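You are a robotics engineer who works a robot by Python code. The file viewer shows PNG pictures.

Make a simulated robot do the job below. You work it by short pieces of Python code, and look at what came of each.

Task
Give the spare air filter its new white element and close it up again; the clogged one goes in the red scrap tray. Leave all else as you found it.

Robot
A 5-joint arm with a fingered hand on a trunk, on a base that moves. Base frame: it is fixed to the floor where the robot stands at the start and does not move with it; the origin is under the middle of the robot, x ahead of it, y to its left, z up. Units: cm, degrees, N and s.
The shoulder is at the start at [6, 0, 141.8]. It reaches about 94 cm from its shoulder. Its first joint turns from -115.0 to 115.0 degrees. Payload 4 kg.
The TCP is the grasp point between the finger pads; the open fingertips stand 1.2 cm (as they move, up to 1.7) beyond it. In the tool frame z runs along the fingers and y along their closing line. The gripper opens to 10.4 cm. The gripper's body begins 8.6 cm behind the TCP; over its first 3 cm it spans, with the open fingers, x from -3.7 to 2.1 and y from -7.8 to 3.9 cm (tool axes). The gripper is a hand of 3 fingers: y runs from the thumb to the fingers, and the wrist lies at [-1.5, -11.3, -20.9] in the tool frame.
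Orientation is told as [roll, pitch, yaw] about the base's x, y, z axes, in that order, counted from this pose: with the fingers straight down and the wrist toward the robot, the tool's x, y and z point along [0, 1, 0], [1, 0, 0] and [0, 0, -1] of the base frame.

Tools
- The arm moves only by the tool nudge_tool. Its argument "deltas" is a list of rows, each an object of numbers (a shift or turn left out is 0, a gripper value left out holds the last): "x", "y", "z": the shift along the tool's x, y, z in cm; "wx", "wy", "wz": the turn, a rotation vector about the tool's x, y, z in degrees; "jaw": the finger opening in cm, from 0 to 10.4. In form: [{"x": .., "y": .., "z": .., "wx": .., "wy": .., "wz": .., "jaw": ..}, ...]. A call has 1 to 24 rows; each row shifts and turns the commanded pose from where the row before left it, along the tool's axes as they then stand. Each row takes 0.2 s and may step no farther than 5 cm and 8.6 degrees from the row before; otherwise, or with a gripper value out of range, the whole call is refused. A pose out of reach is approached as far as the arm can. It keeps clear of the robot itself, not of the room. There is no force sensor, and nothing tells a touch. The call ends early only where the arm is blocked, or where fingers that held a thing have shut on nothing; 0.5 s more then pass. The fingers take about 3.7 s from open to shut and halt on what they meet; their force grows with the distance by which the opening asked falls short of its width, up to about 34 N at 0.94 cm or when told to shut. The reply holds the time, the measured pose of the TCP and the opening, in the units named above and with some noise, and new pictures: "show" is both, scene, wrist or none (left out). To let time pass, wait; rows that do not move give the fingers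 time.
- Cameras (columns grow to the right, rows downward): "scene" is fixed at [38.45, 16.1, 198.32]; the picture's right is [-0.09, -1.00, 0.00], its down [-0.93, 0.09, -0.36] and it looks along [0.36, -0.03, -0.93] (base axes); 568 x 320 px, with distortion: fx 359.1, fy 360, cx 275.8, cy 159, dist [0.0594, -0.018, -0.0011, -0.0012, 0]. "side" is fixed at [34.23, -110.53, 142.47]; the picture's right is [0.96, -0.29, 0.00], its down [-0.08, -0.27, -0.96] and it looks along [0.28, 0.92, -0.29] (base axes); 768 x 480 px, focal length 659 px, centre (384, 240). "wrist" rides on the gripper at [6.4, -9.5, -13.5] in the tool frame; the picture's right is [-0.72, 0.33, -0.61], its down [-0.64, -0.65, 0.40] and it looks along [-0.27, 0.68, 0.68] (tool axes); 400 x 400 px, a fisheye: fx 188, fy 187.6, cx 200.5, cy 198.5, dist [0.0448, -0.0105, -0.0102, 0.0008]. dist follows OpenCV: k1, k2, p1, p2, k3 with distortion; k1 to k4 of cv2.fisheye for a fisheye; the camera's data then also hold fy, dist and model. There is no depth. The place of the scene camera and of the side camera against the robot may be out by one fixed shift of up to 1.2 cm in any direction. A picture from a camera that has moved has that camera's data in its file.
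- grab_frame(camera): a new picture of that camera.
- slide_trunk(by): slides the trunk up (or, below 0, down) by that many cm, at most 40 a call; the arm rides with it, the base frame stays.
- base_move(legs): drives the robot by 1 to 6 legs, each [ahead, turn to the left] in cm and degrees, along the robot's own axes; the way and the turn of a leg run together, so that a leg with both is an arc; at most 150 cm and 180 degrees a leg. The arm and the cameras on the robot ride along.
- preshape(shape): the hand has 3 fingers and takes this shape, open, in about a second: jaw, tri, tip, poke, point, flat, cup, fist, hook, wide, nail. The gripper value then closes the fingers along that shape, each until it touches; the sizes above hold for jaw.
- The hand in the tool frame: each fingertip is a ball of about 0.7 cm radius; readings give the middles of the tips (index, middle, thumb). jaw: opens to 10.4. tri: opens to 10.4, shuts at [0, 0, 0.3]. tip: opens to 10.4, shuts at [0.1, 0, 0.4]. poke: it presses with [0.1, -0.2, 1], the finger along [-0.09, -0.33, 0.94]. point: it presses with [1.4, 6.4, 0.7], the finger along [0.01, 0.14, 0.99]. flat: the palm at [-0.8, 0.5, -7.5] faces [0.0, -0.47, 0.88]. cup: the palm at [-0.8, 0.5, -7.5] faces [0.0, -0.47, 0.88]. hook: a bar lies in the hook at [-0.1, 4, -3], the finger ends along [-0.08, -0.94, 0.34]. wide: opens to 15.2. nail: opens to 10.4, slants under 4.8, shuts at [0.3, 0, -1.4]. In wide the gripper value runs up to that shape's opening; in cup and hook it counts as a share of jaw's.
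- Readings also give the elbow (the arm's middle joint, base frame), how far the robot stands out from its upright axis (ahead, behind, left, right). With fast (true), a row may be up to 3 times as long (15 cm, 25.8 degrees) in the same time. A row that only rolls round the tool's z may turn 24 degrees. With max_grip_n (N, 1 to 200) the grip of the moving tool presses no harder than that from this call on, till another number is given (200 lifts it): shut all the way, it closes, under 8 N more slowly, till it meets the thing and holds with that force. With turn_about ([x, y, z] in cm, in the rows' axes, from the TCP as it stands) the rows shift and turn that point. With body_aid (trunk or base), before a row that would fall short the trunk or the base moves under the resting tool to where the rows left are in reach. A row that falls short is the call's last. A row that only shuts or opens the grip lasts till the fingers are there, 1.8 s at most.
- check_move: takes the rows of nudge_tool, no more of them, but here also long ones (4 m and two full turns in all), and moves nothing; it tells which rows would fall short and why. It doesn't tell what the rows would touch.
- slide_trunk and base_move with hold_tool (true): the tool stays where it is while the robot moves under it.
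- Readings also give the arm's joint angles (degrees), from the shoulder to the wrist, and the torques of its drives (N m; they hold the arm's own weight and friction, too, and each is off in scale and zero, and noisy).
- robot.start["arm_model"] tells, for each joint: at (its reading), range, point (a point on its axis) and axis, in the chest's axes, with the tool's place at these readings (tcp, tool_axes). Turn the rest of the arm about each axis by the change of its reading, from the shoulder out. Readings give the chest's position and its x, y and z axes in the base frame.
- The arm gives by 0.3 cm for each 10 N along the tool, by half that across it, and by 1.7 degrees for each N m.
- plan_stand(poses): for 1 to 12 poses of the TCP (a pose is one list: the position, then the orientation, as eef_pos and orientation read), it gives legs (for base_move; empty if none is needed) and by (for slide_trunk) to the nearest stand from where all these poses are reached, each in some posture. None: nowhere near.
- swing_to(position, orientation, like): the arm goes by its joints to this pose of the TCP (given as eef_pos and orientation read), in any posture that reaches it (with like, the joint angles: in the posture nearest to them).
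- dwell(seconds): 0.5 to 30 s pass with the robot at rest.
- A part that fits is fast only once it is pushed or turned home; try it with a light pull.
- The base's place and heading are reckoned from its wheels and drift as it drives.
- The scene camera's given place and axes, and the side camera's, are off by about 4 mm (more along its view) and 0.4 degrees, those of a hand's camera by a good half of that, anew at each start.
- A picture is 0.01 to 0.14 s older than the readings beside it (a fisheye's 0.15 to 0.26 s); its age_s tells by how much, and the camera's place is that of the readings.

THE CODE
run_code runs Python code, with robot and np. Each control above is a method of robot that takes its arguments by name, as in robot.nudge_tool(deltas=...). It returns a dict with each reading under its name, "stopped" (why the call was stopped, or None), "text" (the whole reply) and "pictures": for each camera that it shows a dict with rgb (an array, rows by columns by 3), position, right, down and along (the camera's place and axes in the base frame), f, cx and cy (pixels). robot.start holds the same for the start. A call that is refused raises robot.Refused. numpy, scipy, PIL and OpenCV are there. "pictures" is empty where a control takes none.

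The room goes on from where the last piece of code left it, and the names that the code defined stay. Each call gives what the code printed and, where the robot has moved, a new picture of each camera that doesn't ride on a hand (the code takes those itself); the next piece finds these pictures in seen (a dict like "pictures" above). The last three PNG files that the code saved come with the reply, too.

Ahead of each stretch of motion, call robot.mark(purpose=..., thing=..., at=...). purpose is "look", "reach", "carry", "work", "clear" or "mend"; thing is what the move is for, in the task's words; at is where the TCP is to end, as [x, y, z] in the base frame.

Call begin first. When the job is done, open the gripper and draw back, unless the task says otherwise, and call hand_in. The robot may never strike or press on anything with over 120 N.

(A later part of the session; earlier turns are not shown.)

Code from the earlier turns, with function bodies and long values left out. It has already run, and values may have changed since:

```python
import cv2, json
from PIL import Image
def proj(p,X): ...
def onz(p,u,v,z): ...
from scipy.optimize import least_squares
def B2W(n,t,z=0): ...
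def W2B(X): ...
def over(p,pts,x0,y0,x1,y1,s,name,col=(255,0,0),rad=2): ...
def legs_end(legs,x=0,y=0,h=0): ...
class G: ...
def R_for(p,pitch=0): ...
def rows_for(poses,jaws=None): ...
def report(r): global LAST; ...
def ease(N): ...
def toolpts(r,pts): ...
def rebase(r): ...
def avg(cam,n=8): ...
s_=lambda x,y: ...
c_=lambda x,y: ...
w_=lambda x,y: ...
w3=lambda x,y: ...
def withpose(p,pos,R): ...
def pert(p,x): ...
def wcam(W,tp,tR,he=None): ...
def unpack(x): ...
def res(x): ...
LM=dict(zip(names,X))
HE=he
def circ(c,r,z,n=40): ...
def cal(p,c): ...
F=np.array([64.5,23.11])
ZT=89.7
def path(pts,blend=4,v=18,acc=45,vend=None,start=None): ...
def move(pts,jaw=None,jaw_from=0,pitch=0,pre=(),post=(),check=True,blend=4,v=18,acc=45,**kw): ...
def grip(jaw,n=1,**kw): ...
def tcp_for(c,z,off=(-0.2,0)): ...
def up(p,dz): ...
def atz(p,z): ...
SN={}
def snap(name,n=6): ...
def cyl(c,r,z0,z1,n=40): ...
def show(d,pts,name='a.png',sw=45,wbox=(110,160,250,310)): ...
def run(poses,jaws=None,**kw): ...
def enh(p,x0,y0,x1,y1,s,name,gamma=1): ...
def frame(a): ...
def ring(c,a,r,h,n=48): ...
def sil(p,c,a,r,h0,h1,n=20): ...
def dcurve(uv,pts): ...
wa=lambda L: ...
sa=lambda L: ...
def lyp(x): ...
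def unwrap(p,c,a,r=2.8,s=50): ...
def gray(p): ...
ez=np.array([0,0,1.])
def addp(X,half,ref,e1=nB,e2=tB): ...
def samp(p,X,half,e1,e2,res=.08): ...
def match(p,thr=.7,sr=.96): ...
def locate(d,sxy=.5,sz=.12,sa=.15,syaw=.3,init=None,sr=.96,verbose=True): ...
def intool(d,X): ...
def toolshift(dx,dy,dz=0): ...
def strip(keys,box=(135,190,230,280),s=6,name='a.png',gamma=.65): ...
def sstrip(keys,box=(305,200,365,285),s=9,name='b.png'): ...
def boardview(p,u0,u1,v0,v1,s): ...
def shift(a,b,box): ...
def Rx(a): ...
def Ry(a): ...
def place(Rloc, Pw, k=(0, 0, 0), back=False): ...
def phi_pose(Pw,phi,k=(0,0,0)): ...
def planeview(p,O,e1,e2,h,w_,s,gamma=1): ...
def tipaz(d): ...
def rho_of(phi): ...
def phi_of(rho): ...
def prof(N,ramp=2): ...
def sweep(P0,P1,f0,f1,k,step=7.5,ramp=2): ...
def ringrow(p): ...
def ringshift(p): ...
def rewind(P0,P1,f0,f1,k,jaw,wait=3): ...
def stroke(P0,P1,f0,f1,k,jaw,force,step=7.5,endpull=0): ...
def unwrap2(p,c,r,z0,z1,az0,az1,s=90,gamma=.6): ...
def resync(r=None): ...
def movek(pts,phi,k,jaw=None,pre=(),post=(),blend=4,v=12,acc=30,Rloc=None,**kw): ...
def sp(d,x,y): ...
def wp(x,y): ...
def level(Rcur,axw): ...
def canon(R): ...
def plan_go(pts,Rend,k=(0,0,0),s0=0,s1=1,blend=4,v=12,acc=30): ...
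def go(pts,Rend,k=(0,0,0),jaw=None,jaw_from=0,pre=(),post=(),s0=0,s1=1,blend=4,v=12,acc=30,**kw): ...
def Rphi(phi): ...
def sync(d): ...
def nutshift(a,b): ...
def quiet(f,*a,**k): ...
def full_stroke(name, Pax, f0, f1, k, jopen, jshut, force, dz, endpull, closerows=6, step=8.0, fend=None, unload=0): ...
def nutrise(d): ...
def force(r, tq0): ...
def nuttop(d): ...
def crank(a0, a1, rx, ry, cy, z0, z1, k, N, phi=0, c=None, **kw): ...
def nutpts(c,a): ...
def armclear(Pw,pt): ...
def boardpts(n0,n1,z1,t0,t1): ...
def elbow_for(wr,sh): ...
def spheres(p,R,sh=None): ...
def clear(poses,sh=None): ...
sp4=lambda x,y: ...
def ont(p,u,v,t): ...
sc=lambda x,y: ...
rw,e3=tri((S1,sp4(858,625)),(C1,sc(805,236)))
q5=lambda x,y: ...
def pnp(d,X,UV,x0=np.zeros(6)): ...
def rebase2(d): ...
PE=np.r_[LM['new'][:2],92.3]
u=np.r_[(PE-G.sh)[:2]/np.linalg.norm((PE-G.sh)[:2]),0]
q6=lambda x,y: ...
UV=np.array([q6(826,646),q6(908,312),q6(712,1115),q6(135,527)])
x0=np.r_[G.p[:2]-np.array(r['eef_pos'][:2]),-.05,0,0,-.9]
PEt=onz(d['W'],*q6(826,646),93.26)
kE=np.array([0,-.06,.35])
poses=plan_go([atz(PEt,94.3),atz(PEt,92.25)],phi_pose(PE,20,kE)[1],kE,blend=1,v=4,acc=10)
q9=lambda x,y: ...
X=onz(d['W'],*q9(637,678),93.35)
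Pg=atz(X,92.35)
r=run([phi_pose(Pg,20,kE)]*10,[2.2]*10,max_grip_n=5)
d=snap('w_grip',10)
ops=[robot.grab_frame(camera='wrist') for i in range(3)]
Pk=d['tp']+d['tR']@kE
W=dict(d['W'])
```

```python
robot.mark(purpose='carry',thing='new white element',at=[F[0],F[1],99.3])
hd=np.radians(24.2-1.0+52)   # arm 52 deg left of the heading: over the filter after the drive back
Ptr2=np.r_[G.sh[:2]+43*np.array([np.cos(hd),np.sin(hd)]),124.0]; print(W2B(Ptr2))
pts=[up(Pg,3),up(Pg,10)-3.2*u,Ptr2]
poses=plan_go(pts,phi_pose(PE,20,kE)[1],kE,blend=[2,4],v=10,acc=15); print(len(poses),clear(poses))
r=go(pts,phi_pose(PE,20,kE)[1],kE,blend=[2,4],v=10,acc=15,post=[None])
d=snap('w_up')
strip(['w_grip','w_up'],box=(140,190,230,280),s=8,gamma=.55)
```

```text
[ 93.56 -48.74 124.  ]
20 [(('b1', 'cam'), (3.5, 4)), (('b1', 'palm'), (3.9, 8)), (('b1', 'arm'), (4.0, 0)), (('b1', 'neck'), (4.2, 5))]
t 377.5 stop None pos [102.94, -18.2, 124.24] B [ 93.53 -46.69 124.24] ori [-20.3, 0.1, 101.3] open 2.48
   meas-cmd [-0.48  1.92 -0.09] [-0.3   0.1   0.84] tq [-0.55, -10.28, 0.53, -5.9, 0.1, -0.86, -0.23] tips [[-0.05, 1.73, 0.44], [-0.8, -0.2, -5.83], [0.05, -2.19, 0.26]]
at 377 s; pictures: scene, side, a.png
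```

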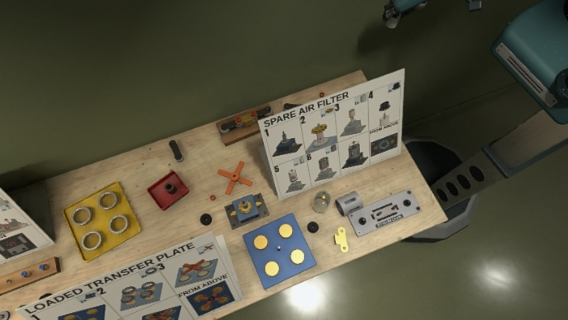

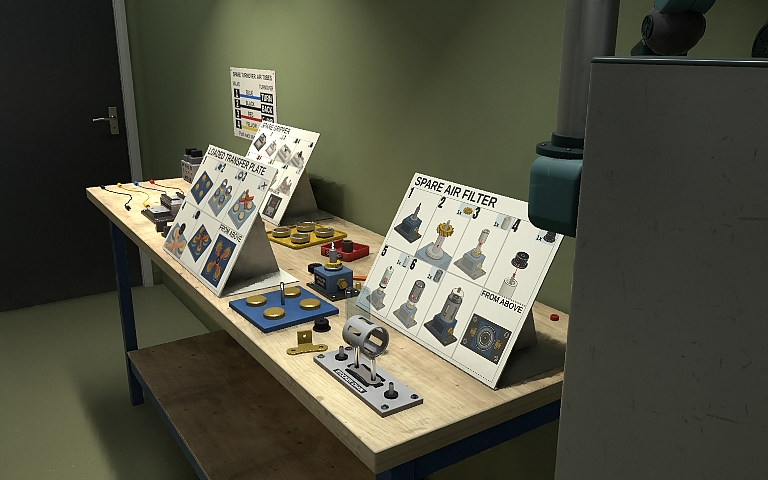

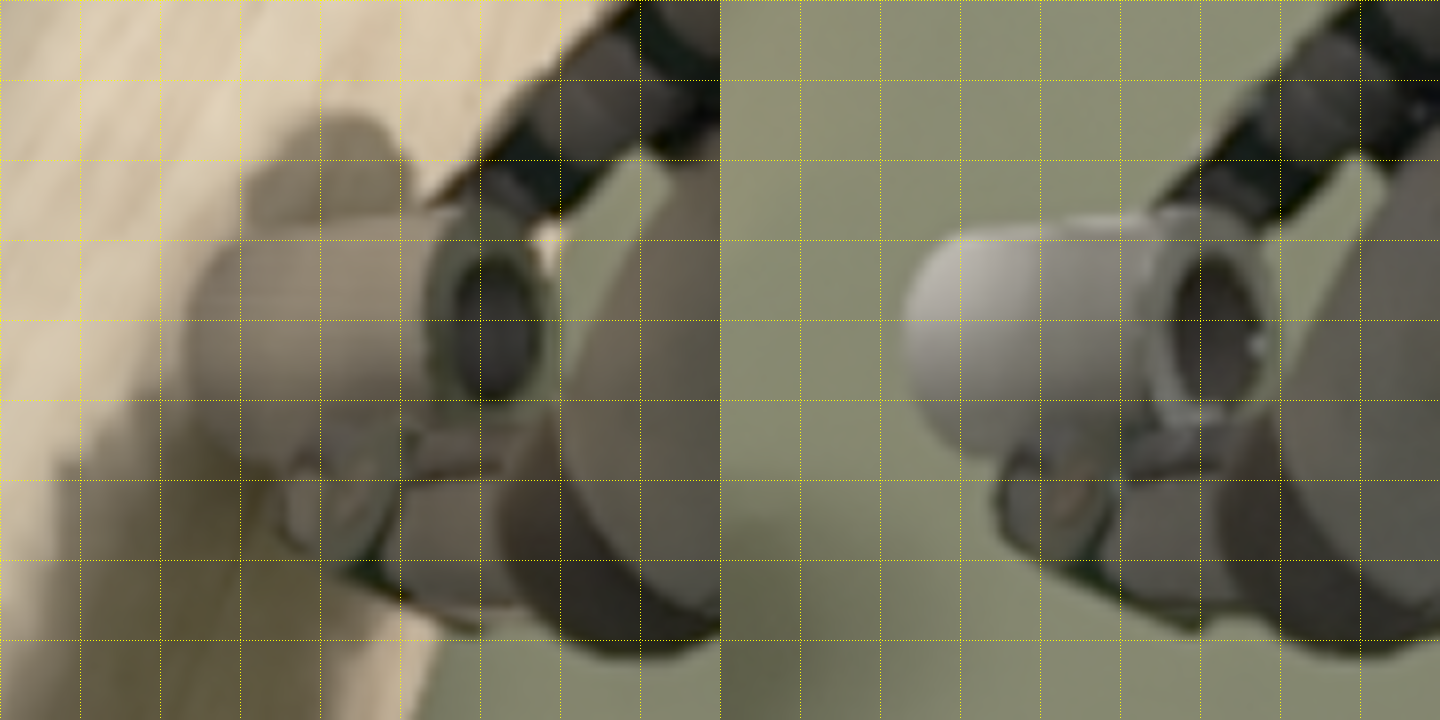

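```python
h=23.2; b=G.sh[:2]-6*np.array([np.cos(np.radians(h)),np.sin(np.radians(h))]); goal=B2W(14.8,-10.5,0)[:2]
so=least_squares(lambda x:np.array(legs_end([x],b[0],b[1],h)[:2])-goal,[-112,-129]); L_,A_=so.x.round(1); T_=round(-15.7-(h+A_),1)
legs=[[float(L_),float(A_)],[0,float(T_)]]; print(legs)
print(np.array([W2B(legs_end([[L_*s,A_*s]],b[0],b[1],h)[:2]) for s in np.linspace(0,1,9)]))
r=robot.base_move(legs=legs); rebase(r)
d=snap('w_back')
strip(['w_up','w_back'],box=(140,190,230,280),s=8,gamma=.55)
names=['d1','d2','d3','d4','knob','nut','b1TL','b1BL','trayR','pNL','b2TR']
over(d['W'],np.array([LM[k] for k in names]),0,0,400,400,3.5,'b.png',rad=2); print(proj(d['W'],np.array([LM[k] for k in names])).round(1)*3.5)
```

```text
[[-112.3, -126.0], [0, 87.1]]
[[ 65.26 -86.18]
 [ 51.27 -85.89]
 [ 37.89 -81.82]
 [ 26.11 -74.27]
 [ 16.82 -63.8 ]
 [ 10.73 -51.2 ]
 [  8.28 -37.42]
 [  9.66 -23.5 ]
 [ 14.77 -10.47]]
t 386.8 stop None pos [56.38, 18.2, 124.29] B [ 59.23   1.44 124.29] ori [-20.5, 0.1, 62.3] open 2.48
   meas-cmd [0. 0. 0.] [ 0. -0.  0.] tq [-0.48, -10.82, 0.39, -5.66, 0.08, -0.79, -0.23] tips [[-0.05, 1.73, 0.44], [-0.8, -0.2, -5.83], [0.03, -2.11, 0.32]]
base [16.0, -5.68, -15.3] [13.73 -9.99] shoulder [ 18.85 -13.25 141.85] az_for 34.3506867566432 [-52.7, 12.1, 0.0, 140.6, 0.0, -14.2, -32.0] [34.5, 28.6, 38.8, 32.6]
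[[240.1  798.35]
 [255.15 927.5 ]
 [116.2  804.65]
 [133.7  945.  ]
 [402.5  623.7 ]
 [456.4  683.55]
 [808.85 920.15]
 [374.5  934.15]
 [571.55 603.75]
 [324.45 704.9 ]
 [508.9  520.1 ]]
at 387 s; pictures: scene, side, a.png, b.png
```

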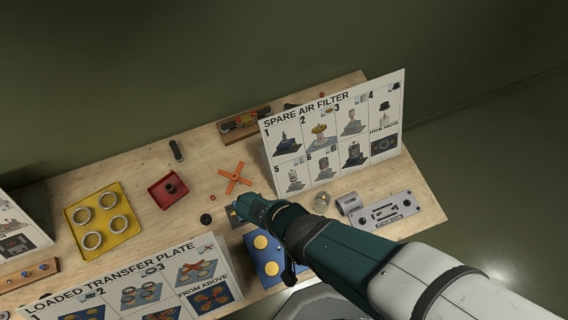

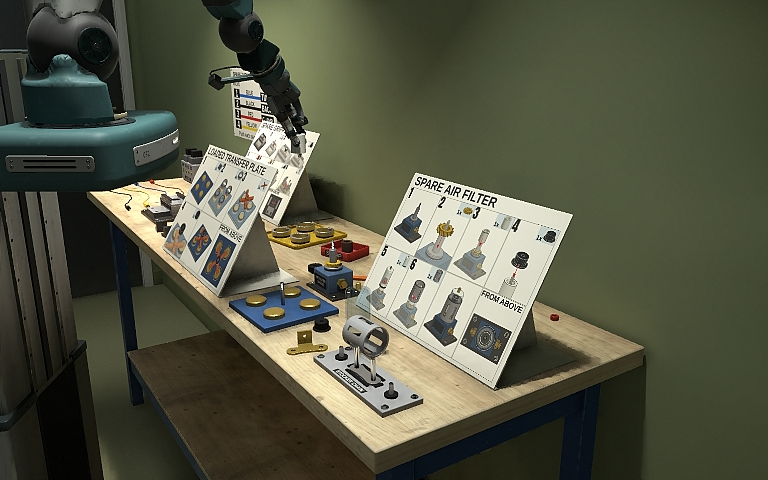

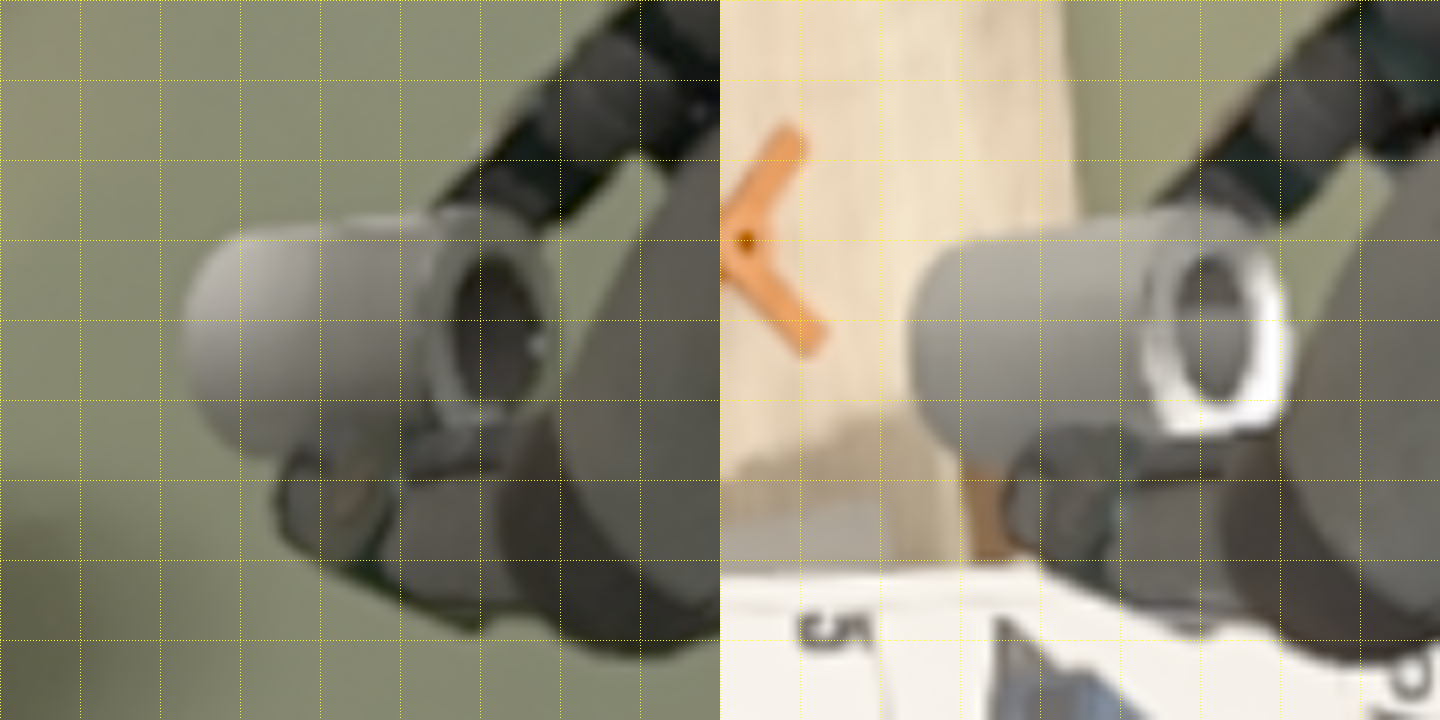

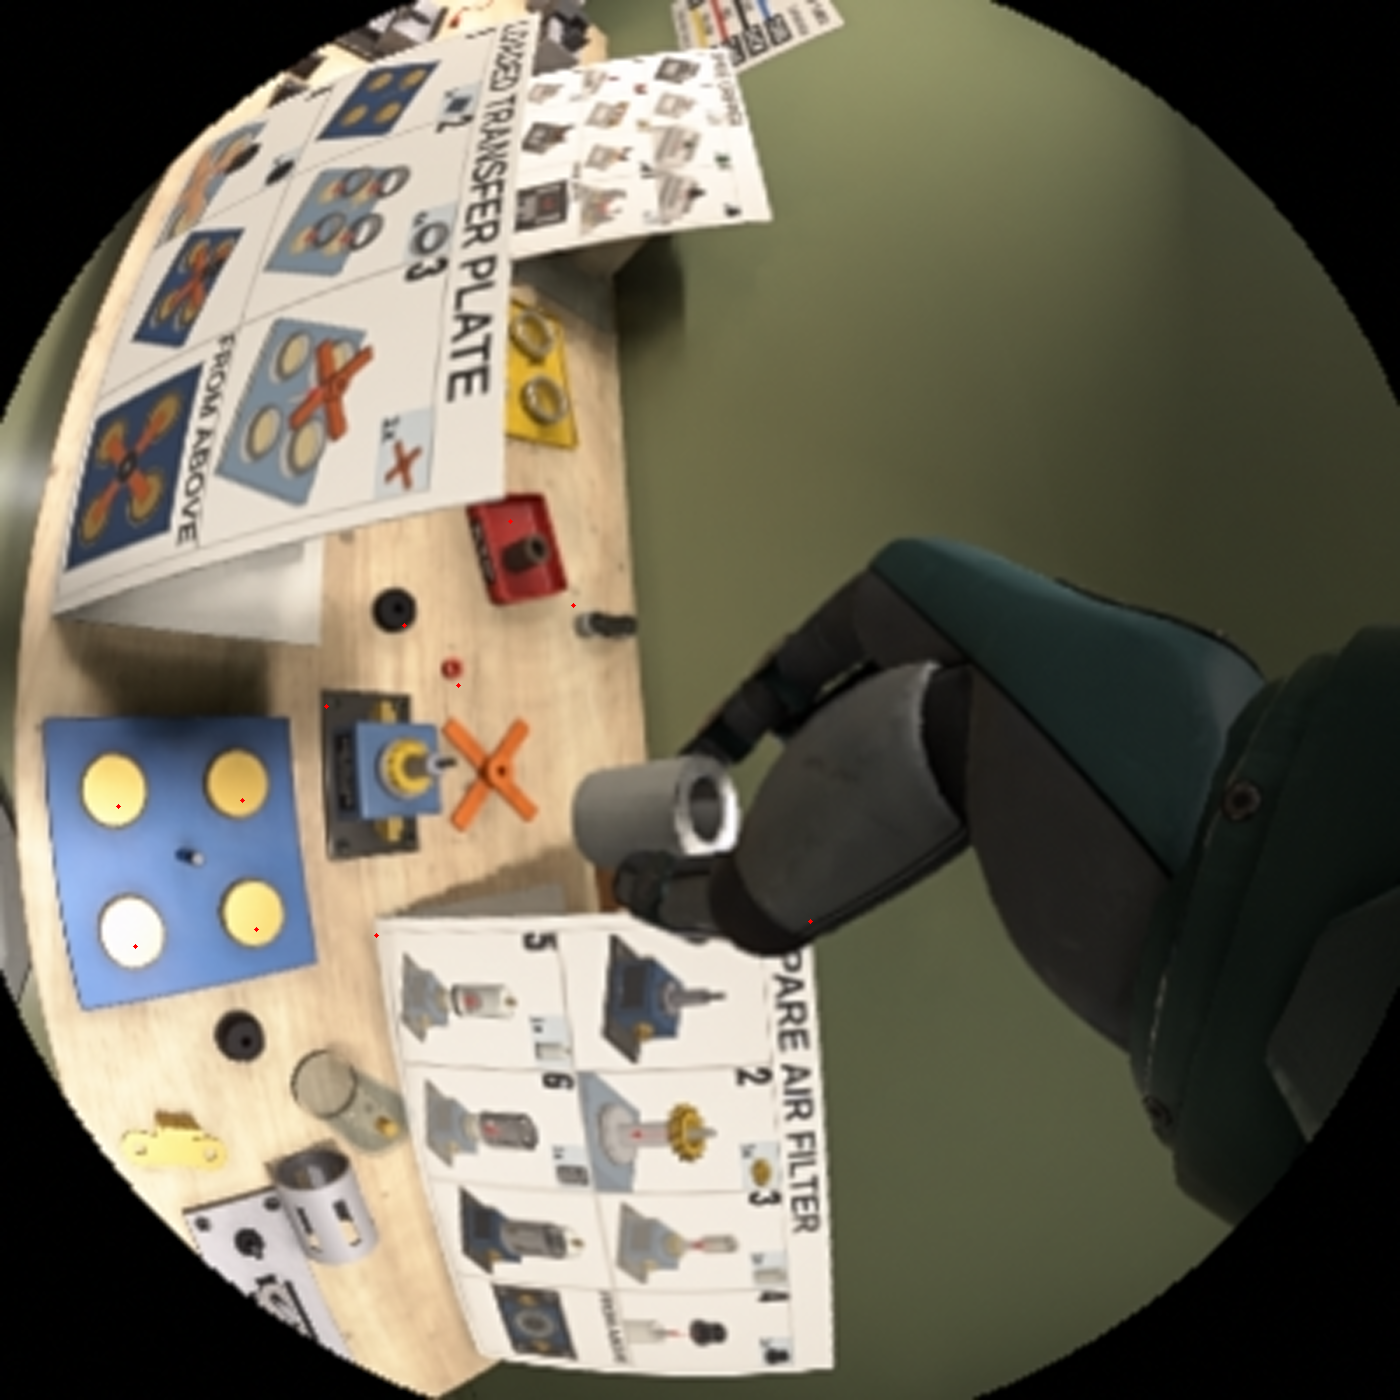

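```python
q35=lambda x,y:((x+.5)/3.5-.5,(y+.5)/3.5-.5)
names=['d1','d2','d3','d4','knob','nut','b1BL','b2TR']
pnp(d,np.array([LM[k] for k in names]),np.array([q35(*p) for p in [(238,782),(252,913),(114,791),(131,933),(397,606),(453,667),(376,918),(504,497)]]))
locate(d,init=d['x'],syaw=.6); rebase2(d); OFF=d['x'].copy(); OFF[2:5]=0
pts=[np.r_[F,111],np.r_[F,104.6]]
poses=plan_go(pts,phi_pose(np.r_[F,100],20,kE)[1],kE,blend=[(10,5)],v=11,acc=18); print(len(poses),clear(poses),clear([phi_pose(np.r_[F,98.7],20,kE)]))
r=go(pts,phi_pose(np.r_[F,100],20,kE)[1],kE,blend=[(10,5)],v=11,acc=18,post=[None])
d=locate(snap('w_over',10),syaw=.5); Pk=d['tp']+d['tR']@kE; print(Pk,Pk[:2]-F)
show(d,np.vstack([cyl(Pk,1.38,Pk[2]-2.4,Pk[2]+1.1),cyl(F,.8,96.3,99.3,20)]),'a.png')
```

```text
pnp [ 0.37 -0.87 -0.02 -0.12 -0.16 -1.31] [-0.1  0.4  0.5 -0.  -0.1  0.1  0.4 -0.3  0.3  0.4 -0.1 -0.  -0.7  0.2 -0.2 -0.5]
loc n [0, 1, 2, 3, 4, 5, 6, 8, 9, 10, 11, 12, 13, 14, 15, 16, 18, 20] rms px 0.22 corr [ 0.36 -0.88  0.   -0.04 -0.22 -1.04] true-cmd [ 0.36 -0.88  0.  ]
shoulder [ 18.69 -13.46 141.85] tcp [ 59.32   0.49 124.29]
14 [(('b2', 'palm'), (4.5, 12)), (('b2', 'kn'), (6.5, 8)), (('b2', 'neck'), (7.3, 13)), (('b2', 'cam'), (7.5, 13))] [(('b2', 'cam'), (5.8, 0)), (('b2', 'palm'), (6.0, 0)), (('b2', 'neck'), (6.6, 0)), (('b2', 'mount'), (7.2, 0))]
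t 390.5 stop None pos [63.67, 24.46, 104.78] B [ 68.     5.37 104.78] ori [-19.9, 0.4, 62.1] open 2.58
   meas-cmd [-0.75  1.24 -0.15] [0.1  0.4  1.32] tq [-0.77, -18.86, 0.59, -3.95, 0.17, -0.7, -0.21] tips [[-0.05, 1.75, 0.34], [-0.8, -0.2, -5.83], [0.06, -2.21, 0.33]]
loc n [0, 1, 2, 3, 4, 8, 11, 12, 13, 14, 15, 16] rms px 0.29 corr [ 0.75 -1.07  0.03  0.41 -0.16 -1.08] true-cmd [-0.    0.17 -0.11]
[ 64.49904264  23.28173112 104.48568339] [-0.00095736  0.17173112]
at 391 s; pictures: scene, side, a.png
```

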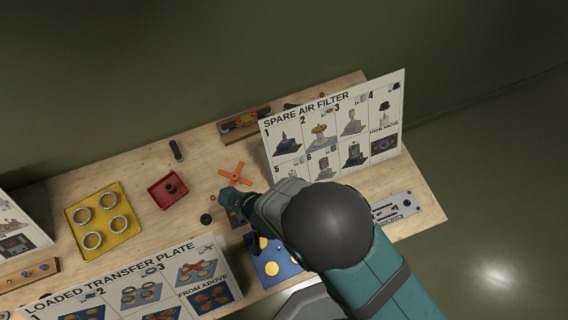

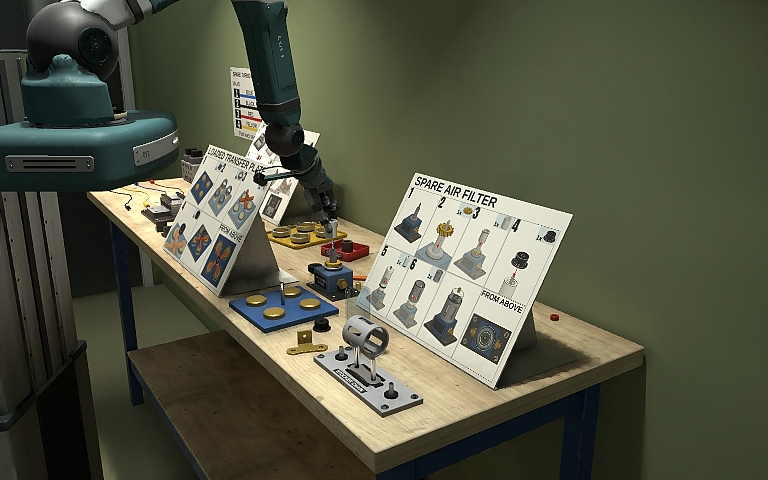

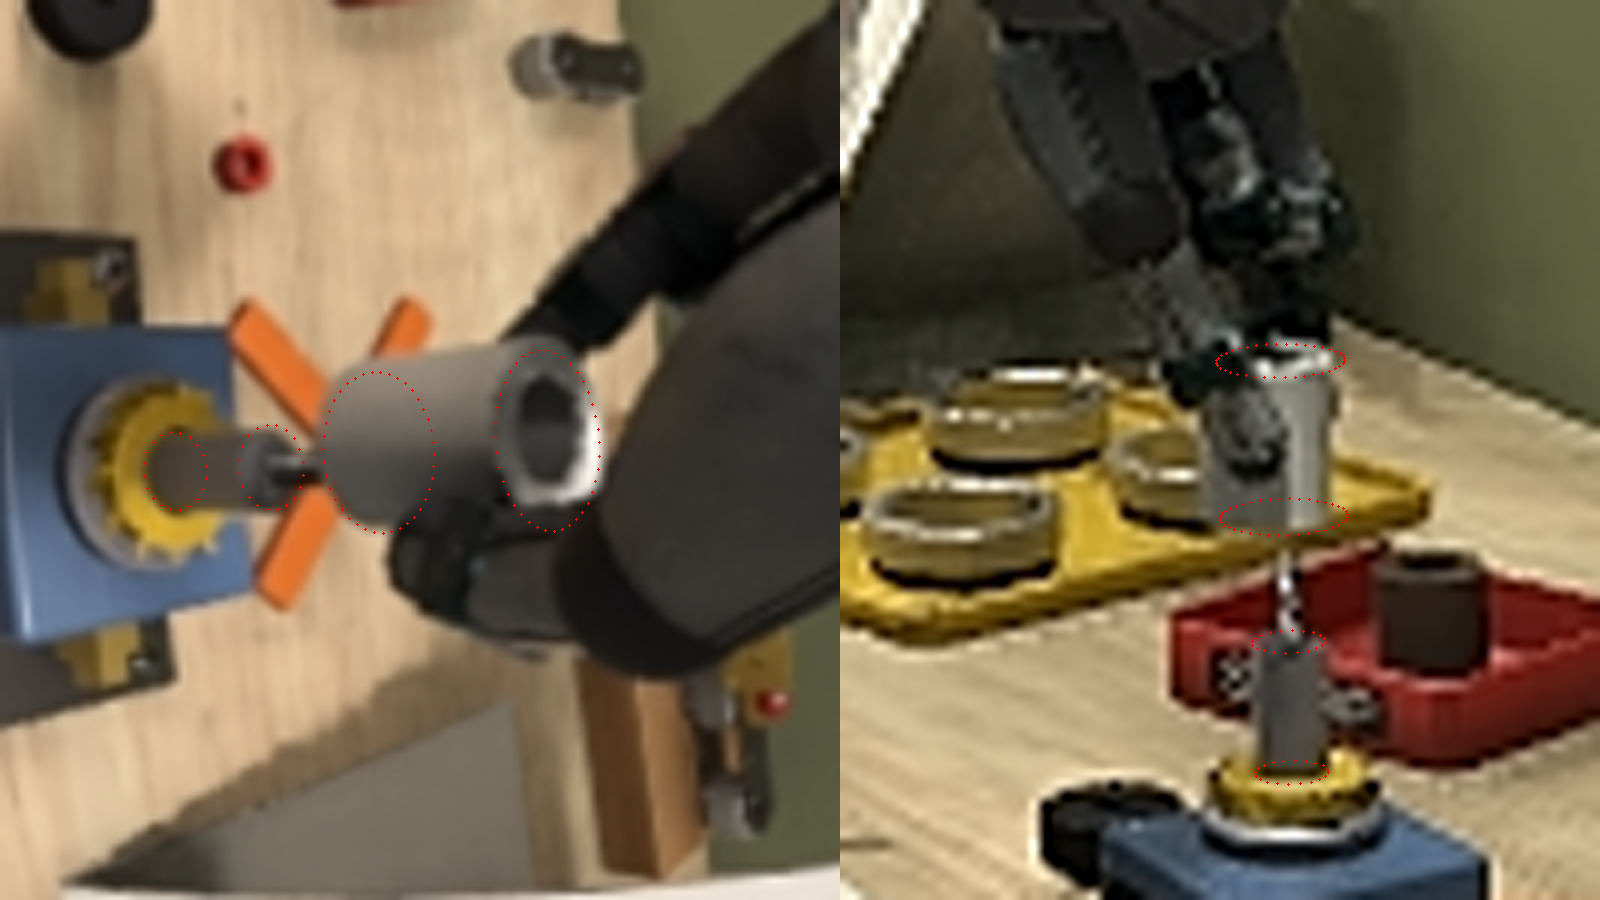

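```python
from scipy.ndimage import map_coordinates
def contour(p,c,a,r,segs):
    # segs: ('L'|'R',h0,h1,n) silhouette lines ; ('C',h,rad,ang0,ang1,n) arcs, angle 0 toward the camera, positive toward picture's 'R' side
    out=[]; v=np.array(p['position'])-c; v=v-a*(v@a); D=np.linalg.norm(v); e1=v/D; e2=np.cross(a,e1); th=np.arccos(r/D)
    for s in segs:
        if s[0] in 'LR':
            sg=1 if s[0]=='R' else -1; hs=np.linspace(*s[1:]); X=c+r*(np.cos(th)*e1+sg*np.sin(th)*e2)+np.outer(hs,a); T=np.tile(a,(len(X),1))
        else:
            an=np.radians(np.linspace(*s[3:])); X=c+a*s[1]+s[2]*(np.outer(np.cos(an),e1)+np.outer(np.sin(an),e2)); T=-np.outer(np.sin(an),e1)+np.outer(np.cos(an),e2)
        out.append(np.c_[X,T])
    o=np.vstack(out); uv=proj(p,o[:,:3]); t=proj(p,o[:,:3]+.01*o[:,3:])-uv; t/=np.linalg.norm(t,axis=1)[:,None]; return uv,np.c_[-t[:,1],t[:,0]]
def edges(p,uv,n,w):
    s=np.arange(-w-.5,w+.501,.1); P=uv[:,None]+n[:,None]*s[None,:,None]
    I=np.stack([map_coordinates(p['f32'][...,c],[P[...,1],P[...,0]],order=3) for c in range(3)],-1)
    g=np.linalg.norm(I[:,10:]-I[:,:-10],axis=2); k=g.argmax(1); ok=(k>0)&(k<g.shape[1]-1); return uv+n*s[5:-5][k][:,None],ok
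def fitshape(views,model,x0,sig,ws=(3,1.5,1.2),name='a.png',zoom=12,gamma=.7):
    x=np.array(x0,float)
    for w in ws:
        obs=[]
        for i,p in enumerate(views):
            uv,n=contour(p,*model(x,i)); e,ok=edges(p,uv,n,w); obs.append((e,n,ok))
        f=lambda x:np.concatenate([(((contour(p,*model(x,i))[0]-e)*n).sum(1)/.25)[ok] for i,(p,(e,n,ok)) in enumerate(zip(views,obs))]+[(x-x0)/sig])
        so=least_squares(f,x,loss='cauchy'); x=so.x
    ims=[]
    for i,(p,(e,n,ok)) in enumerate(zip(views,obs)):
        uv=contour(p,*model(x,i))[0]; c=((uv.max(0)+uv.min(0))/2).astype(int); hw=int(np.ptp(uv,axis=0).max()/2+8); z=700/(2*hw); x0_,y0_=c-hw
        im=cv2.resize(((np.clip(p['f32'][y0_:y0_+2*hw,x0_:x0_+2*hw],0,255)/255)**gamma*255).astype(np.uint8),(700,700),interpolation=cv2.INTER_CUBIC)
        for P,col in((e[ok],(0,255,0)),(uv,(255,0,0))):
            for u_,v_ in P: cv2.circle(im,(int(round((u_-x0_+.5)*z-.5)),int(round((v_-y0_+.5)*z-.5))),2,col,-1)
        ims.append(im)
    if name: Image.fromarray(np.hstack(ims)).save(name)
    return x
def axis_of(x): a=np.array([np.tan(np.radians(x[0])),np.tan(np.radians(x[1])),1]); return a/np.linalg.norm(a)
def m_el(x,i):
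    c=x[:3]; a=axis_of(x[3:5]); r=x[5]; H=x[6]
    return (c,a,r,[[('L',.2,2.9,14),('C',0,r,-85,60,14),('C',H,.82,-180,150,16),('C',H,r,-170,-100,6)],[('L',.2,2.2,8),('R',.2,2.2,8),('C',0,r,-60,60,7)]][i])
xe=fitshape([d['W'],d['S']],m_el,np.r_[Pk+[-.35,.1,-2.4],0,0,1.38,3.5],[1,1,.5,10,10,.05,.1]); print('element',xe.round(2))
def m_st(x,i): return (np.r_[x[:2],96.3],ez,x[2],[[('L',.3,2.6,12),('R',.3,2.6,12),('C',x[3],x[2],-70,70,8)],[('L',.4,2.7,10),('R',.4,2.7,10)]][i])
xs=fitshape([d['W'],d['S']],m_st,np.r_[F,.78,0],[.5,.5,.1,.1],ws=(1.5,1.2),name='b.png'); print('stem',xs.round(2),F)
```

```text
element [ 64.23  23.37 102.27  -0.97  -0.46   1.44   3.5 ]
stem [64.55 23.09  0.79 -0.09] [64.5  23.11]
at 391 s; pictures: a.png, b.png
```

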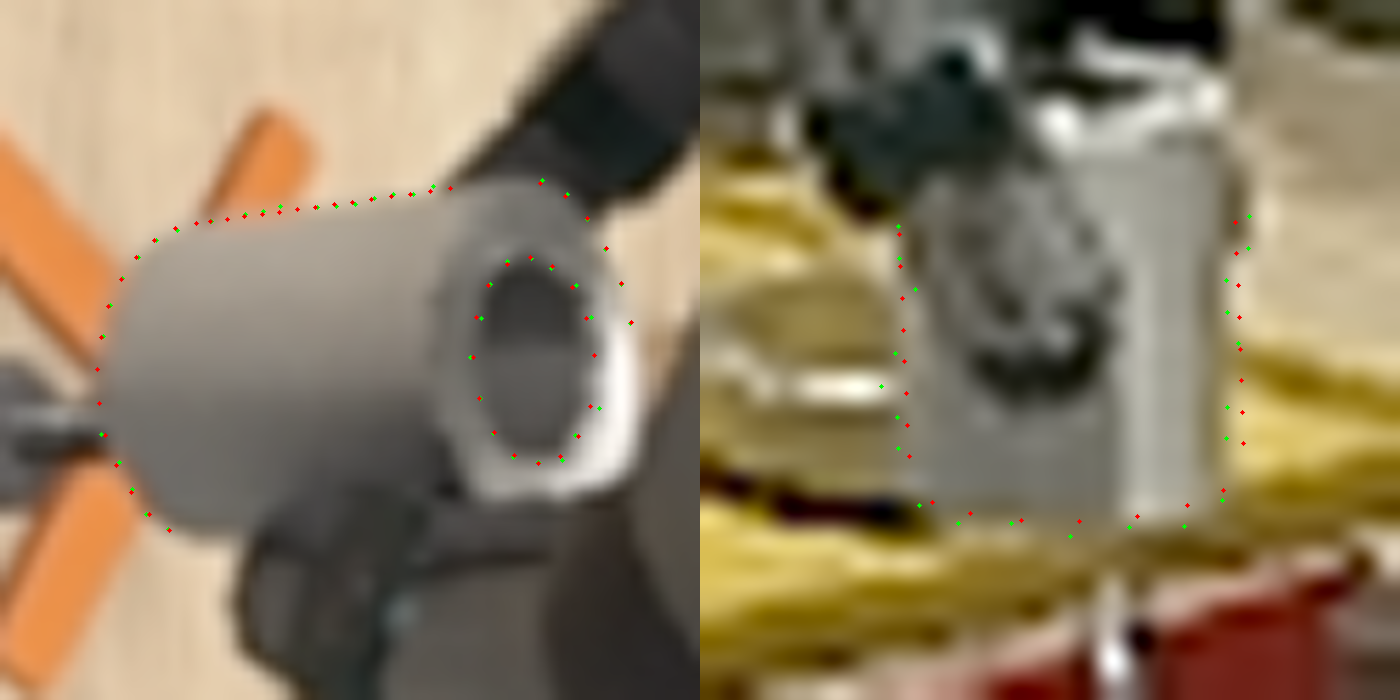

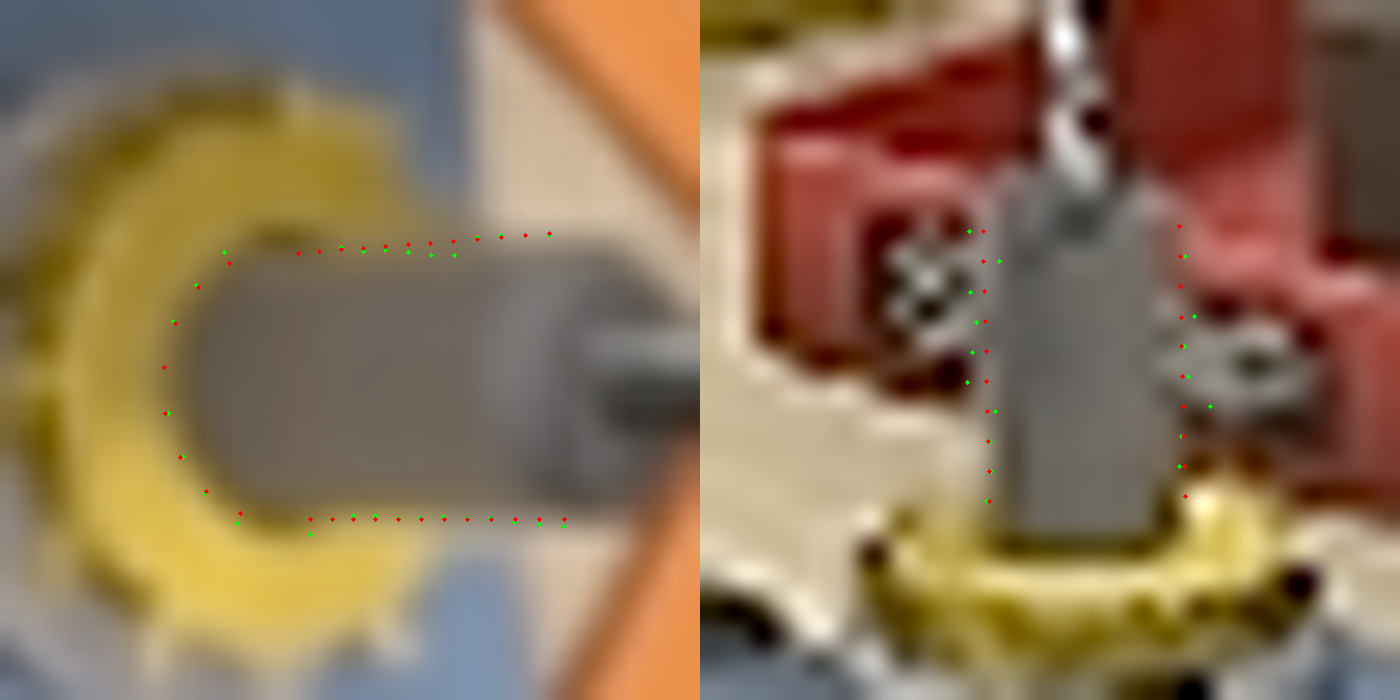

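```python
sync(d); OFF=d['x'].copy(); OFF[2:5]=0
kW=d['tR'].T@(np.array([64.19,23.36,102.25])-d['tp']); print(kW)
FS=np.array([64.53,23.10])
poses=plan_go([np.r_[FS,101.6],np.r_[FS,99.75]],phi_pose(np.r_[F,100],20,kE)[1],kW,blend=.5,v=3,acc=8)
r=run(poses+poses[-1:])
d=locate(snap('w_low',8),syaw=.5); Pb=d['tp']+d['tR']@kW; print(Pb)
xe=fitshape([d['W'],d['S']],m_el,np.r_[Pb,0,0,1.42,3.5],[1,1,.5,10,10,.05,.1],ws=(2,1.2)); print('element',xe.round(2))
show(d,np.vstack([cyl(FS,1.42,Pb[2],Pb[2]+3.5),cyl(FS,.8,96.25,99.3,20)]),'b.png')
```

```text
[ 1.04891339 -0.14292572  2.34820359]
t 392.2 stop None pos [63.98, 23.86, 102.26] B [ 68.12   4.71 102.26] ori [-19.7, 0.4, 61.5] open 2.58
   meas-cmd [-0.78  0.73 -0.06] [0.3  0.4  1.01] tq [-0.81, -19.12, 0.37, -3.37, 0.14, -0.8, -0.18] tips [[-0.05, 1.75, 0.34], [-0.8, -0.2, -5.83], [0.06, -2.21, 0.33]]
loc n [0, 1, 2, 3, 4, 8, 11, 12, 13, 14, 15, 16] rms px 0.4 corr [ 0.73 -0.77  0.02  0.21 -0.08 -1.09] true-cmd [-0.05 -0.04 -0.04]
[64.46529133 23.06022503 99.71518113]
element [64.58 23.1  99.61 -1.87 -0.81  1.43  3.63]
at 392 s; pictures: scene, side, a.png, b.png
```

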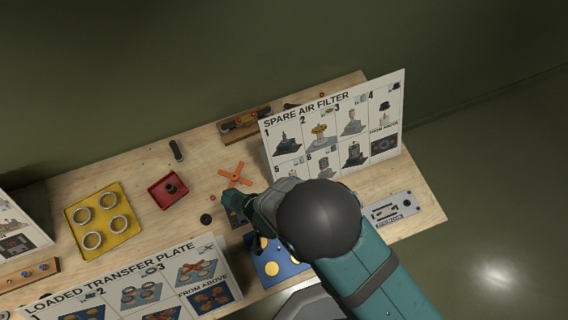

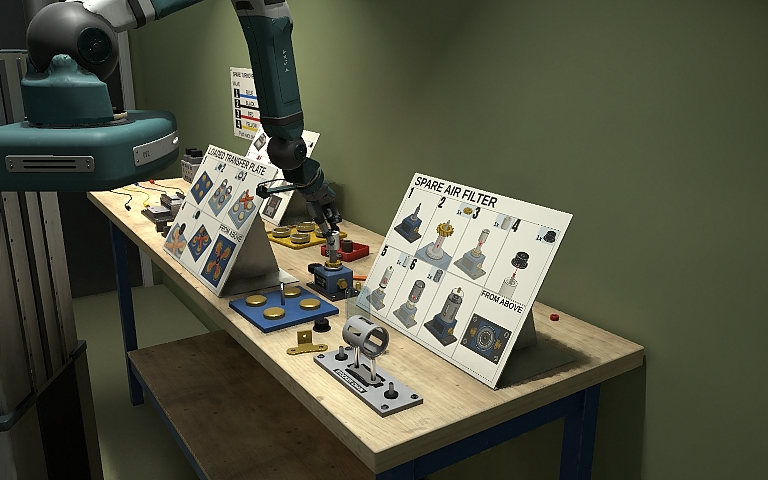

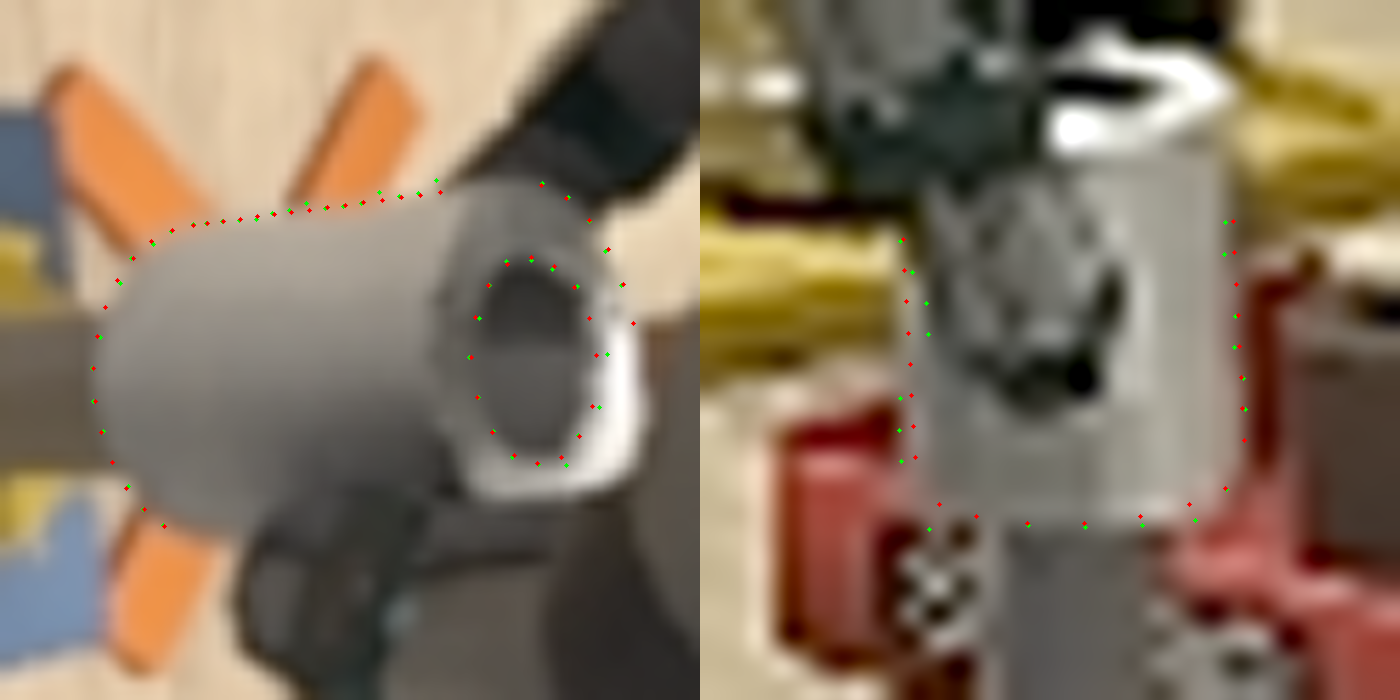

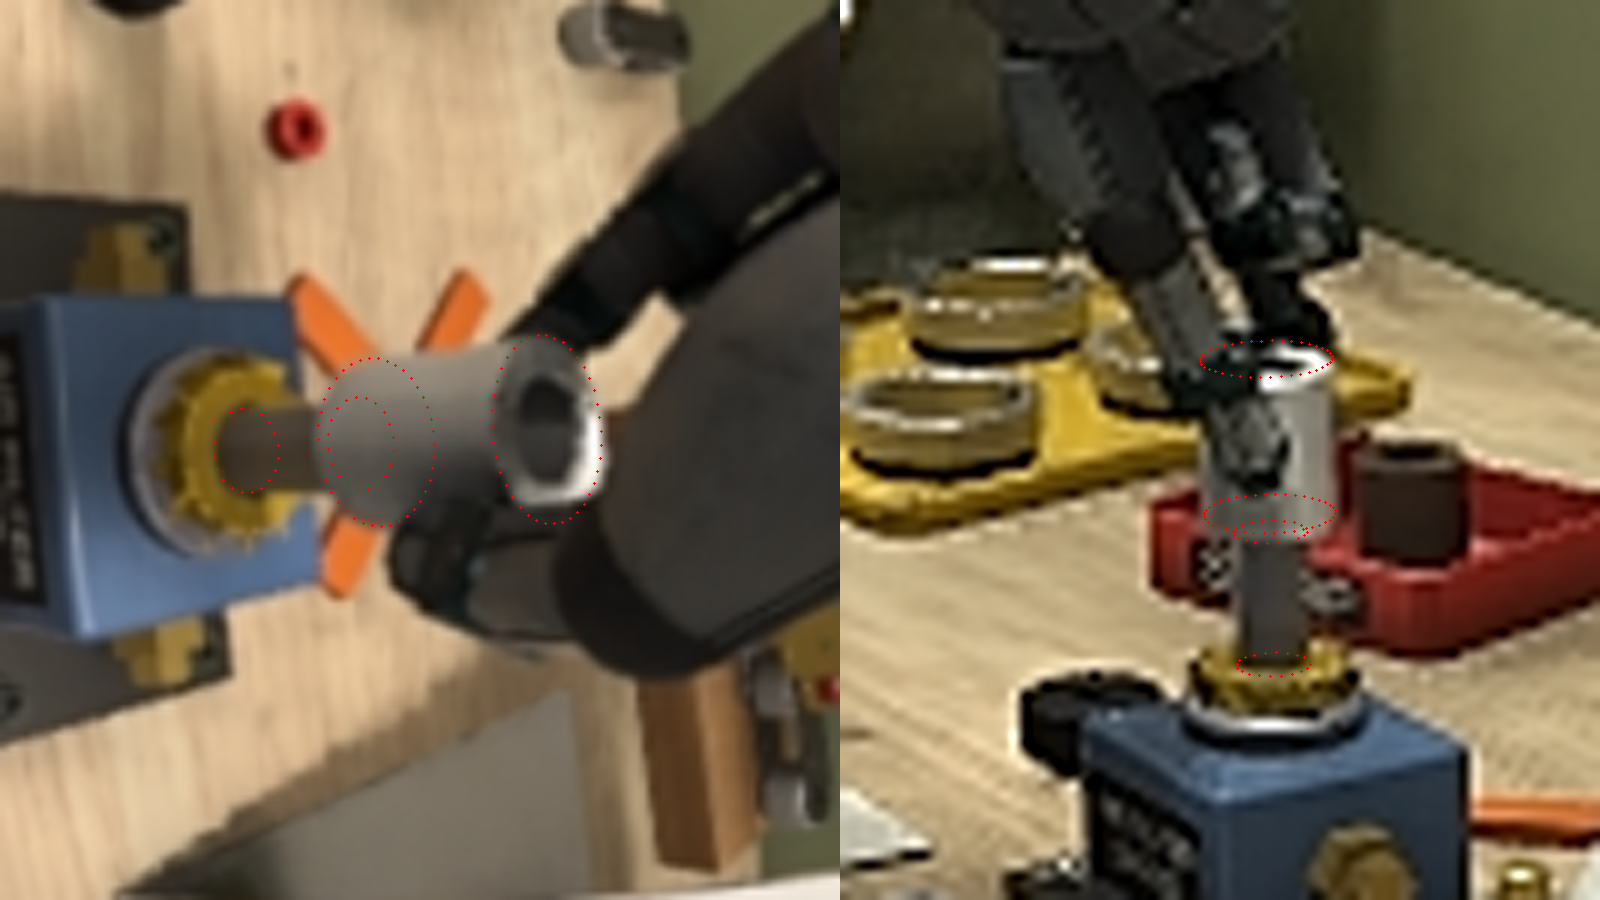

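```python
tq0=np.array(r['joint torques']); G.p=G.p+[-.03,-.02,0]
robot.mark(purpose='work',thing='new white element',at=[F[0],F[1],98.9])
r=run([phi_pose(np.r_[FS,z],20,kW) for z in [99.65,99.45,99.2,98.95,98.8]]); f=force(r,tq0); print(f)
d=locate(snap('w_in1',4),syaw=.5)
df=np.abs(SN['w_in1']['W']['f32'][220:242,194:208]-SN['w_low']['W']['f32'][220:242,194:208]).mean(); print(df, shift(SN['w_low']['W'],d['W'],(194,220,208,242)) if False else '')
strip(['w_low','w_in1'],box=(130,190,230,280),s=8,gamma=.7)
```

```text
t 393.8 stop None pos [64.17, 24.29, 101.36] B [ 68.43   5.06 101.36] ori [-19.7, 0.4, 61.5] open 2.6
   meas-cmd [-0.59  1.16 -0.01] [0.3  0.4  1.01] tq [-0.82, -19.31, 0.68, -4.09, 0.16, -0.96, -0.19] tips [[-0.05, 1.75, 0.34], [-0.8, -0.2, -5.83], [0.06, -2.21, 0.33]]
[-0.  -1.4  0.8]
loc n [0, 1, 2, 3, 4, 8, 11, 12, 13, 14, 15, 16] rms px 0.53 corr [ 0.54 -1.07 -0.03  0.16 -0.06 -1.07] true-cmd [-0.05  0.09 -0.03]
4.446158008658009
at 394 s; pictures: scene, side, a.png
```

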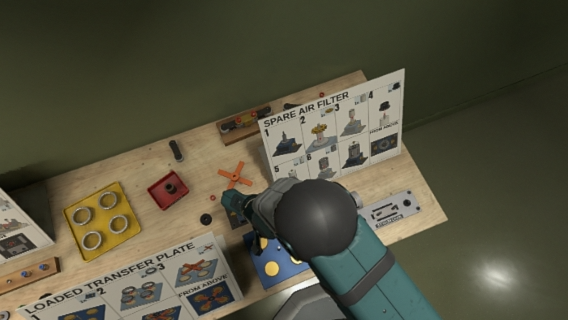

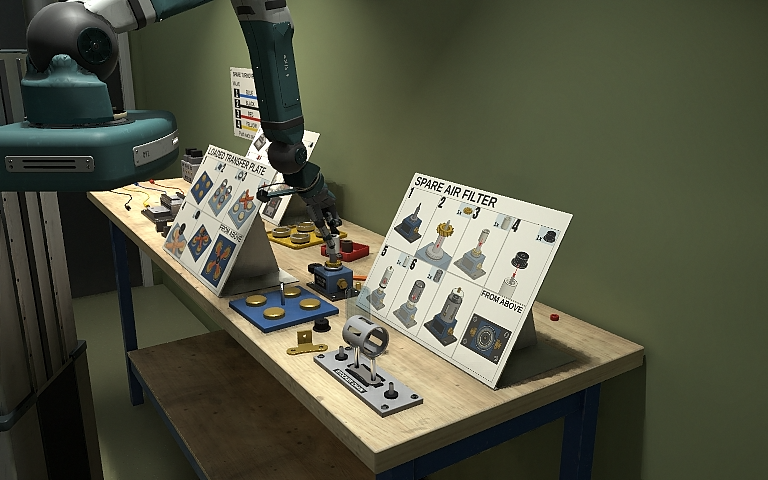

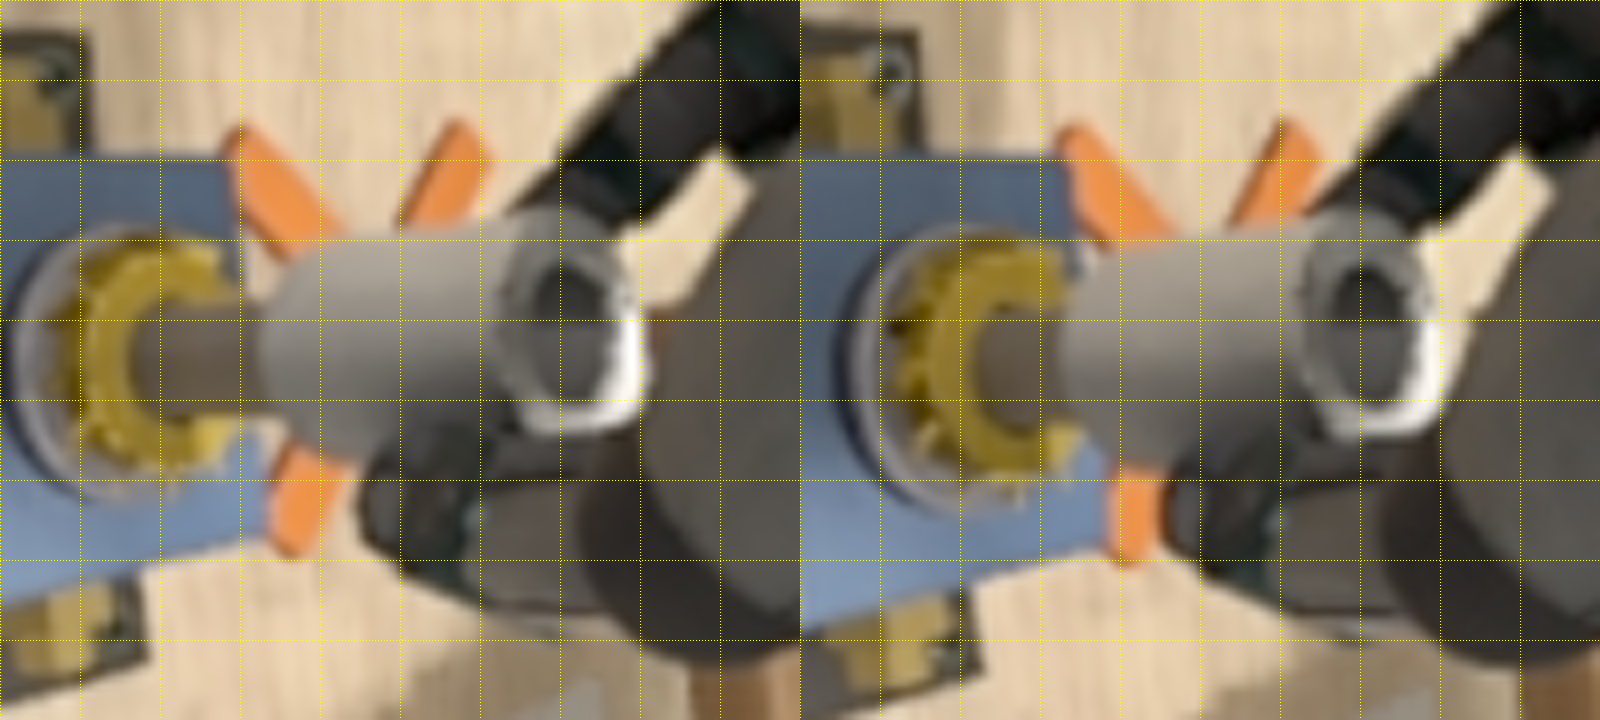

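```python
G.p=G.p+[0,.05,0]
r=run([phi_pose(np.r_[FS,z],20,kW) for z in [98.55,98.1,97.55,97.0,96.55,96.3,96.15,96.1]]); f=force(r,tq0); print(f)
d=locate(snap('w_in2',4),syaw=.5)
r=run([(G.p,G.R)]*5,[4.4]*5)
d=locate(snap('w_rel',8),syaw=.5)
strip(['w_in2','w_rel'],box=(130,190,230,280),s=8,gamma=.7)
sstrip(['e_hover','w_rel'],box=(315,225,350,275),s=16)
show(d,cyl(FS,1.42,96.25,99.8),'c.png')
```

```text
t 395.6 stop None pos [64.07, 24.11, 98.69] B [68.28  4.92 98.69] ori [-19.8, 0.3, 61.5] open 2.52
   meas-cmd [-0.69  0.98  0.02] [0.2  0.3  1.01] tq [-1.74, -17.19, 0.26, -3.58, 0.12, -0.43, -0.09] tips [[-0.05, 1.75, 0.34], [-0.8, -0.2, -5.83], [-0.04, -2.23, 0.27]]
[-1.7 -1.8  5.5]
loc n [0, 1, 2, 3, 4, 11, 12, 13, 14] rms px 0.28 corr [ 0.63 -0.91 -0.01  0.04 -0.02 -1.01] true-cmd [-0.06  0.07  0.02]
t 397.5 stop None pos [64.03, 24.13, 98.68] B [68.25  4.95 98.68] ori [-19.6, 0.4, 61.5] open 4.47
   meas-cmd [-0.73  1.    0.01] [0.4  0.4  1.01] tq [0.18, -17.75, 0.62, -2.44, 0.12, -0.2, -0.26] tips [[0.02, 2.83, 0.44], [-0.86, -0.37, -4.73], [0.02, -3.15, 0.28]]
loc n [0, 1, 2, 3, 4, 11, 12, 13, 14, 16] rms px 0.38 corr [ 0.67 -0.81 -0.04  0.05 -0.05 -0.89] true-cmd [-0.06  0.18 -0.02]
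at 398 s; pictures: scene, side, a.png, b.png, c.png
```

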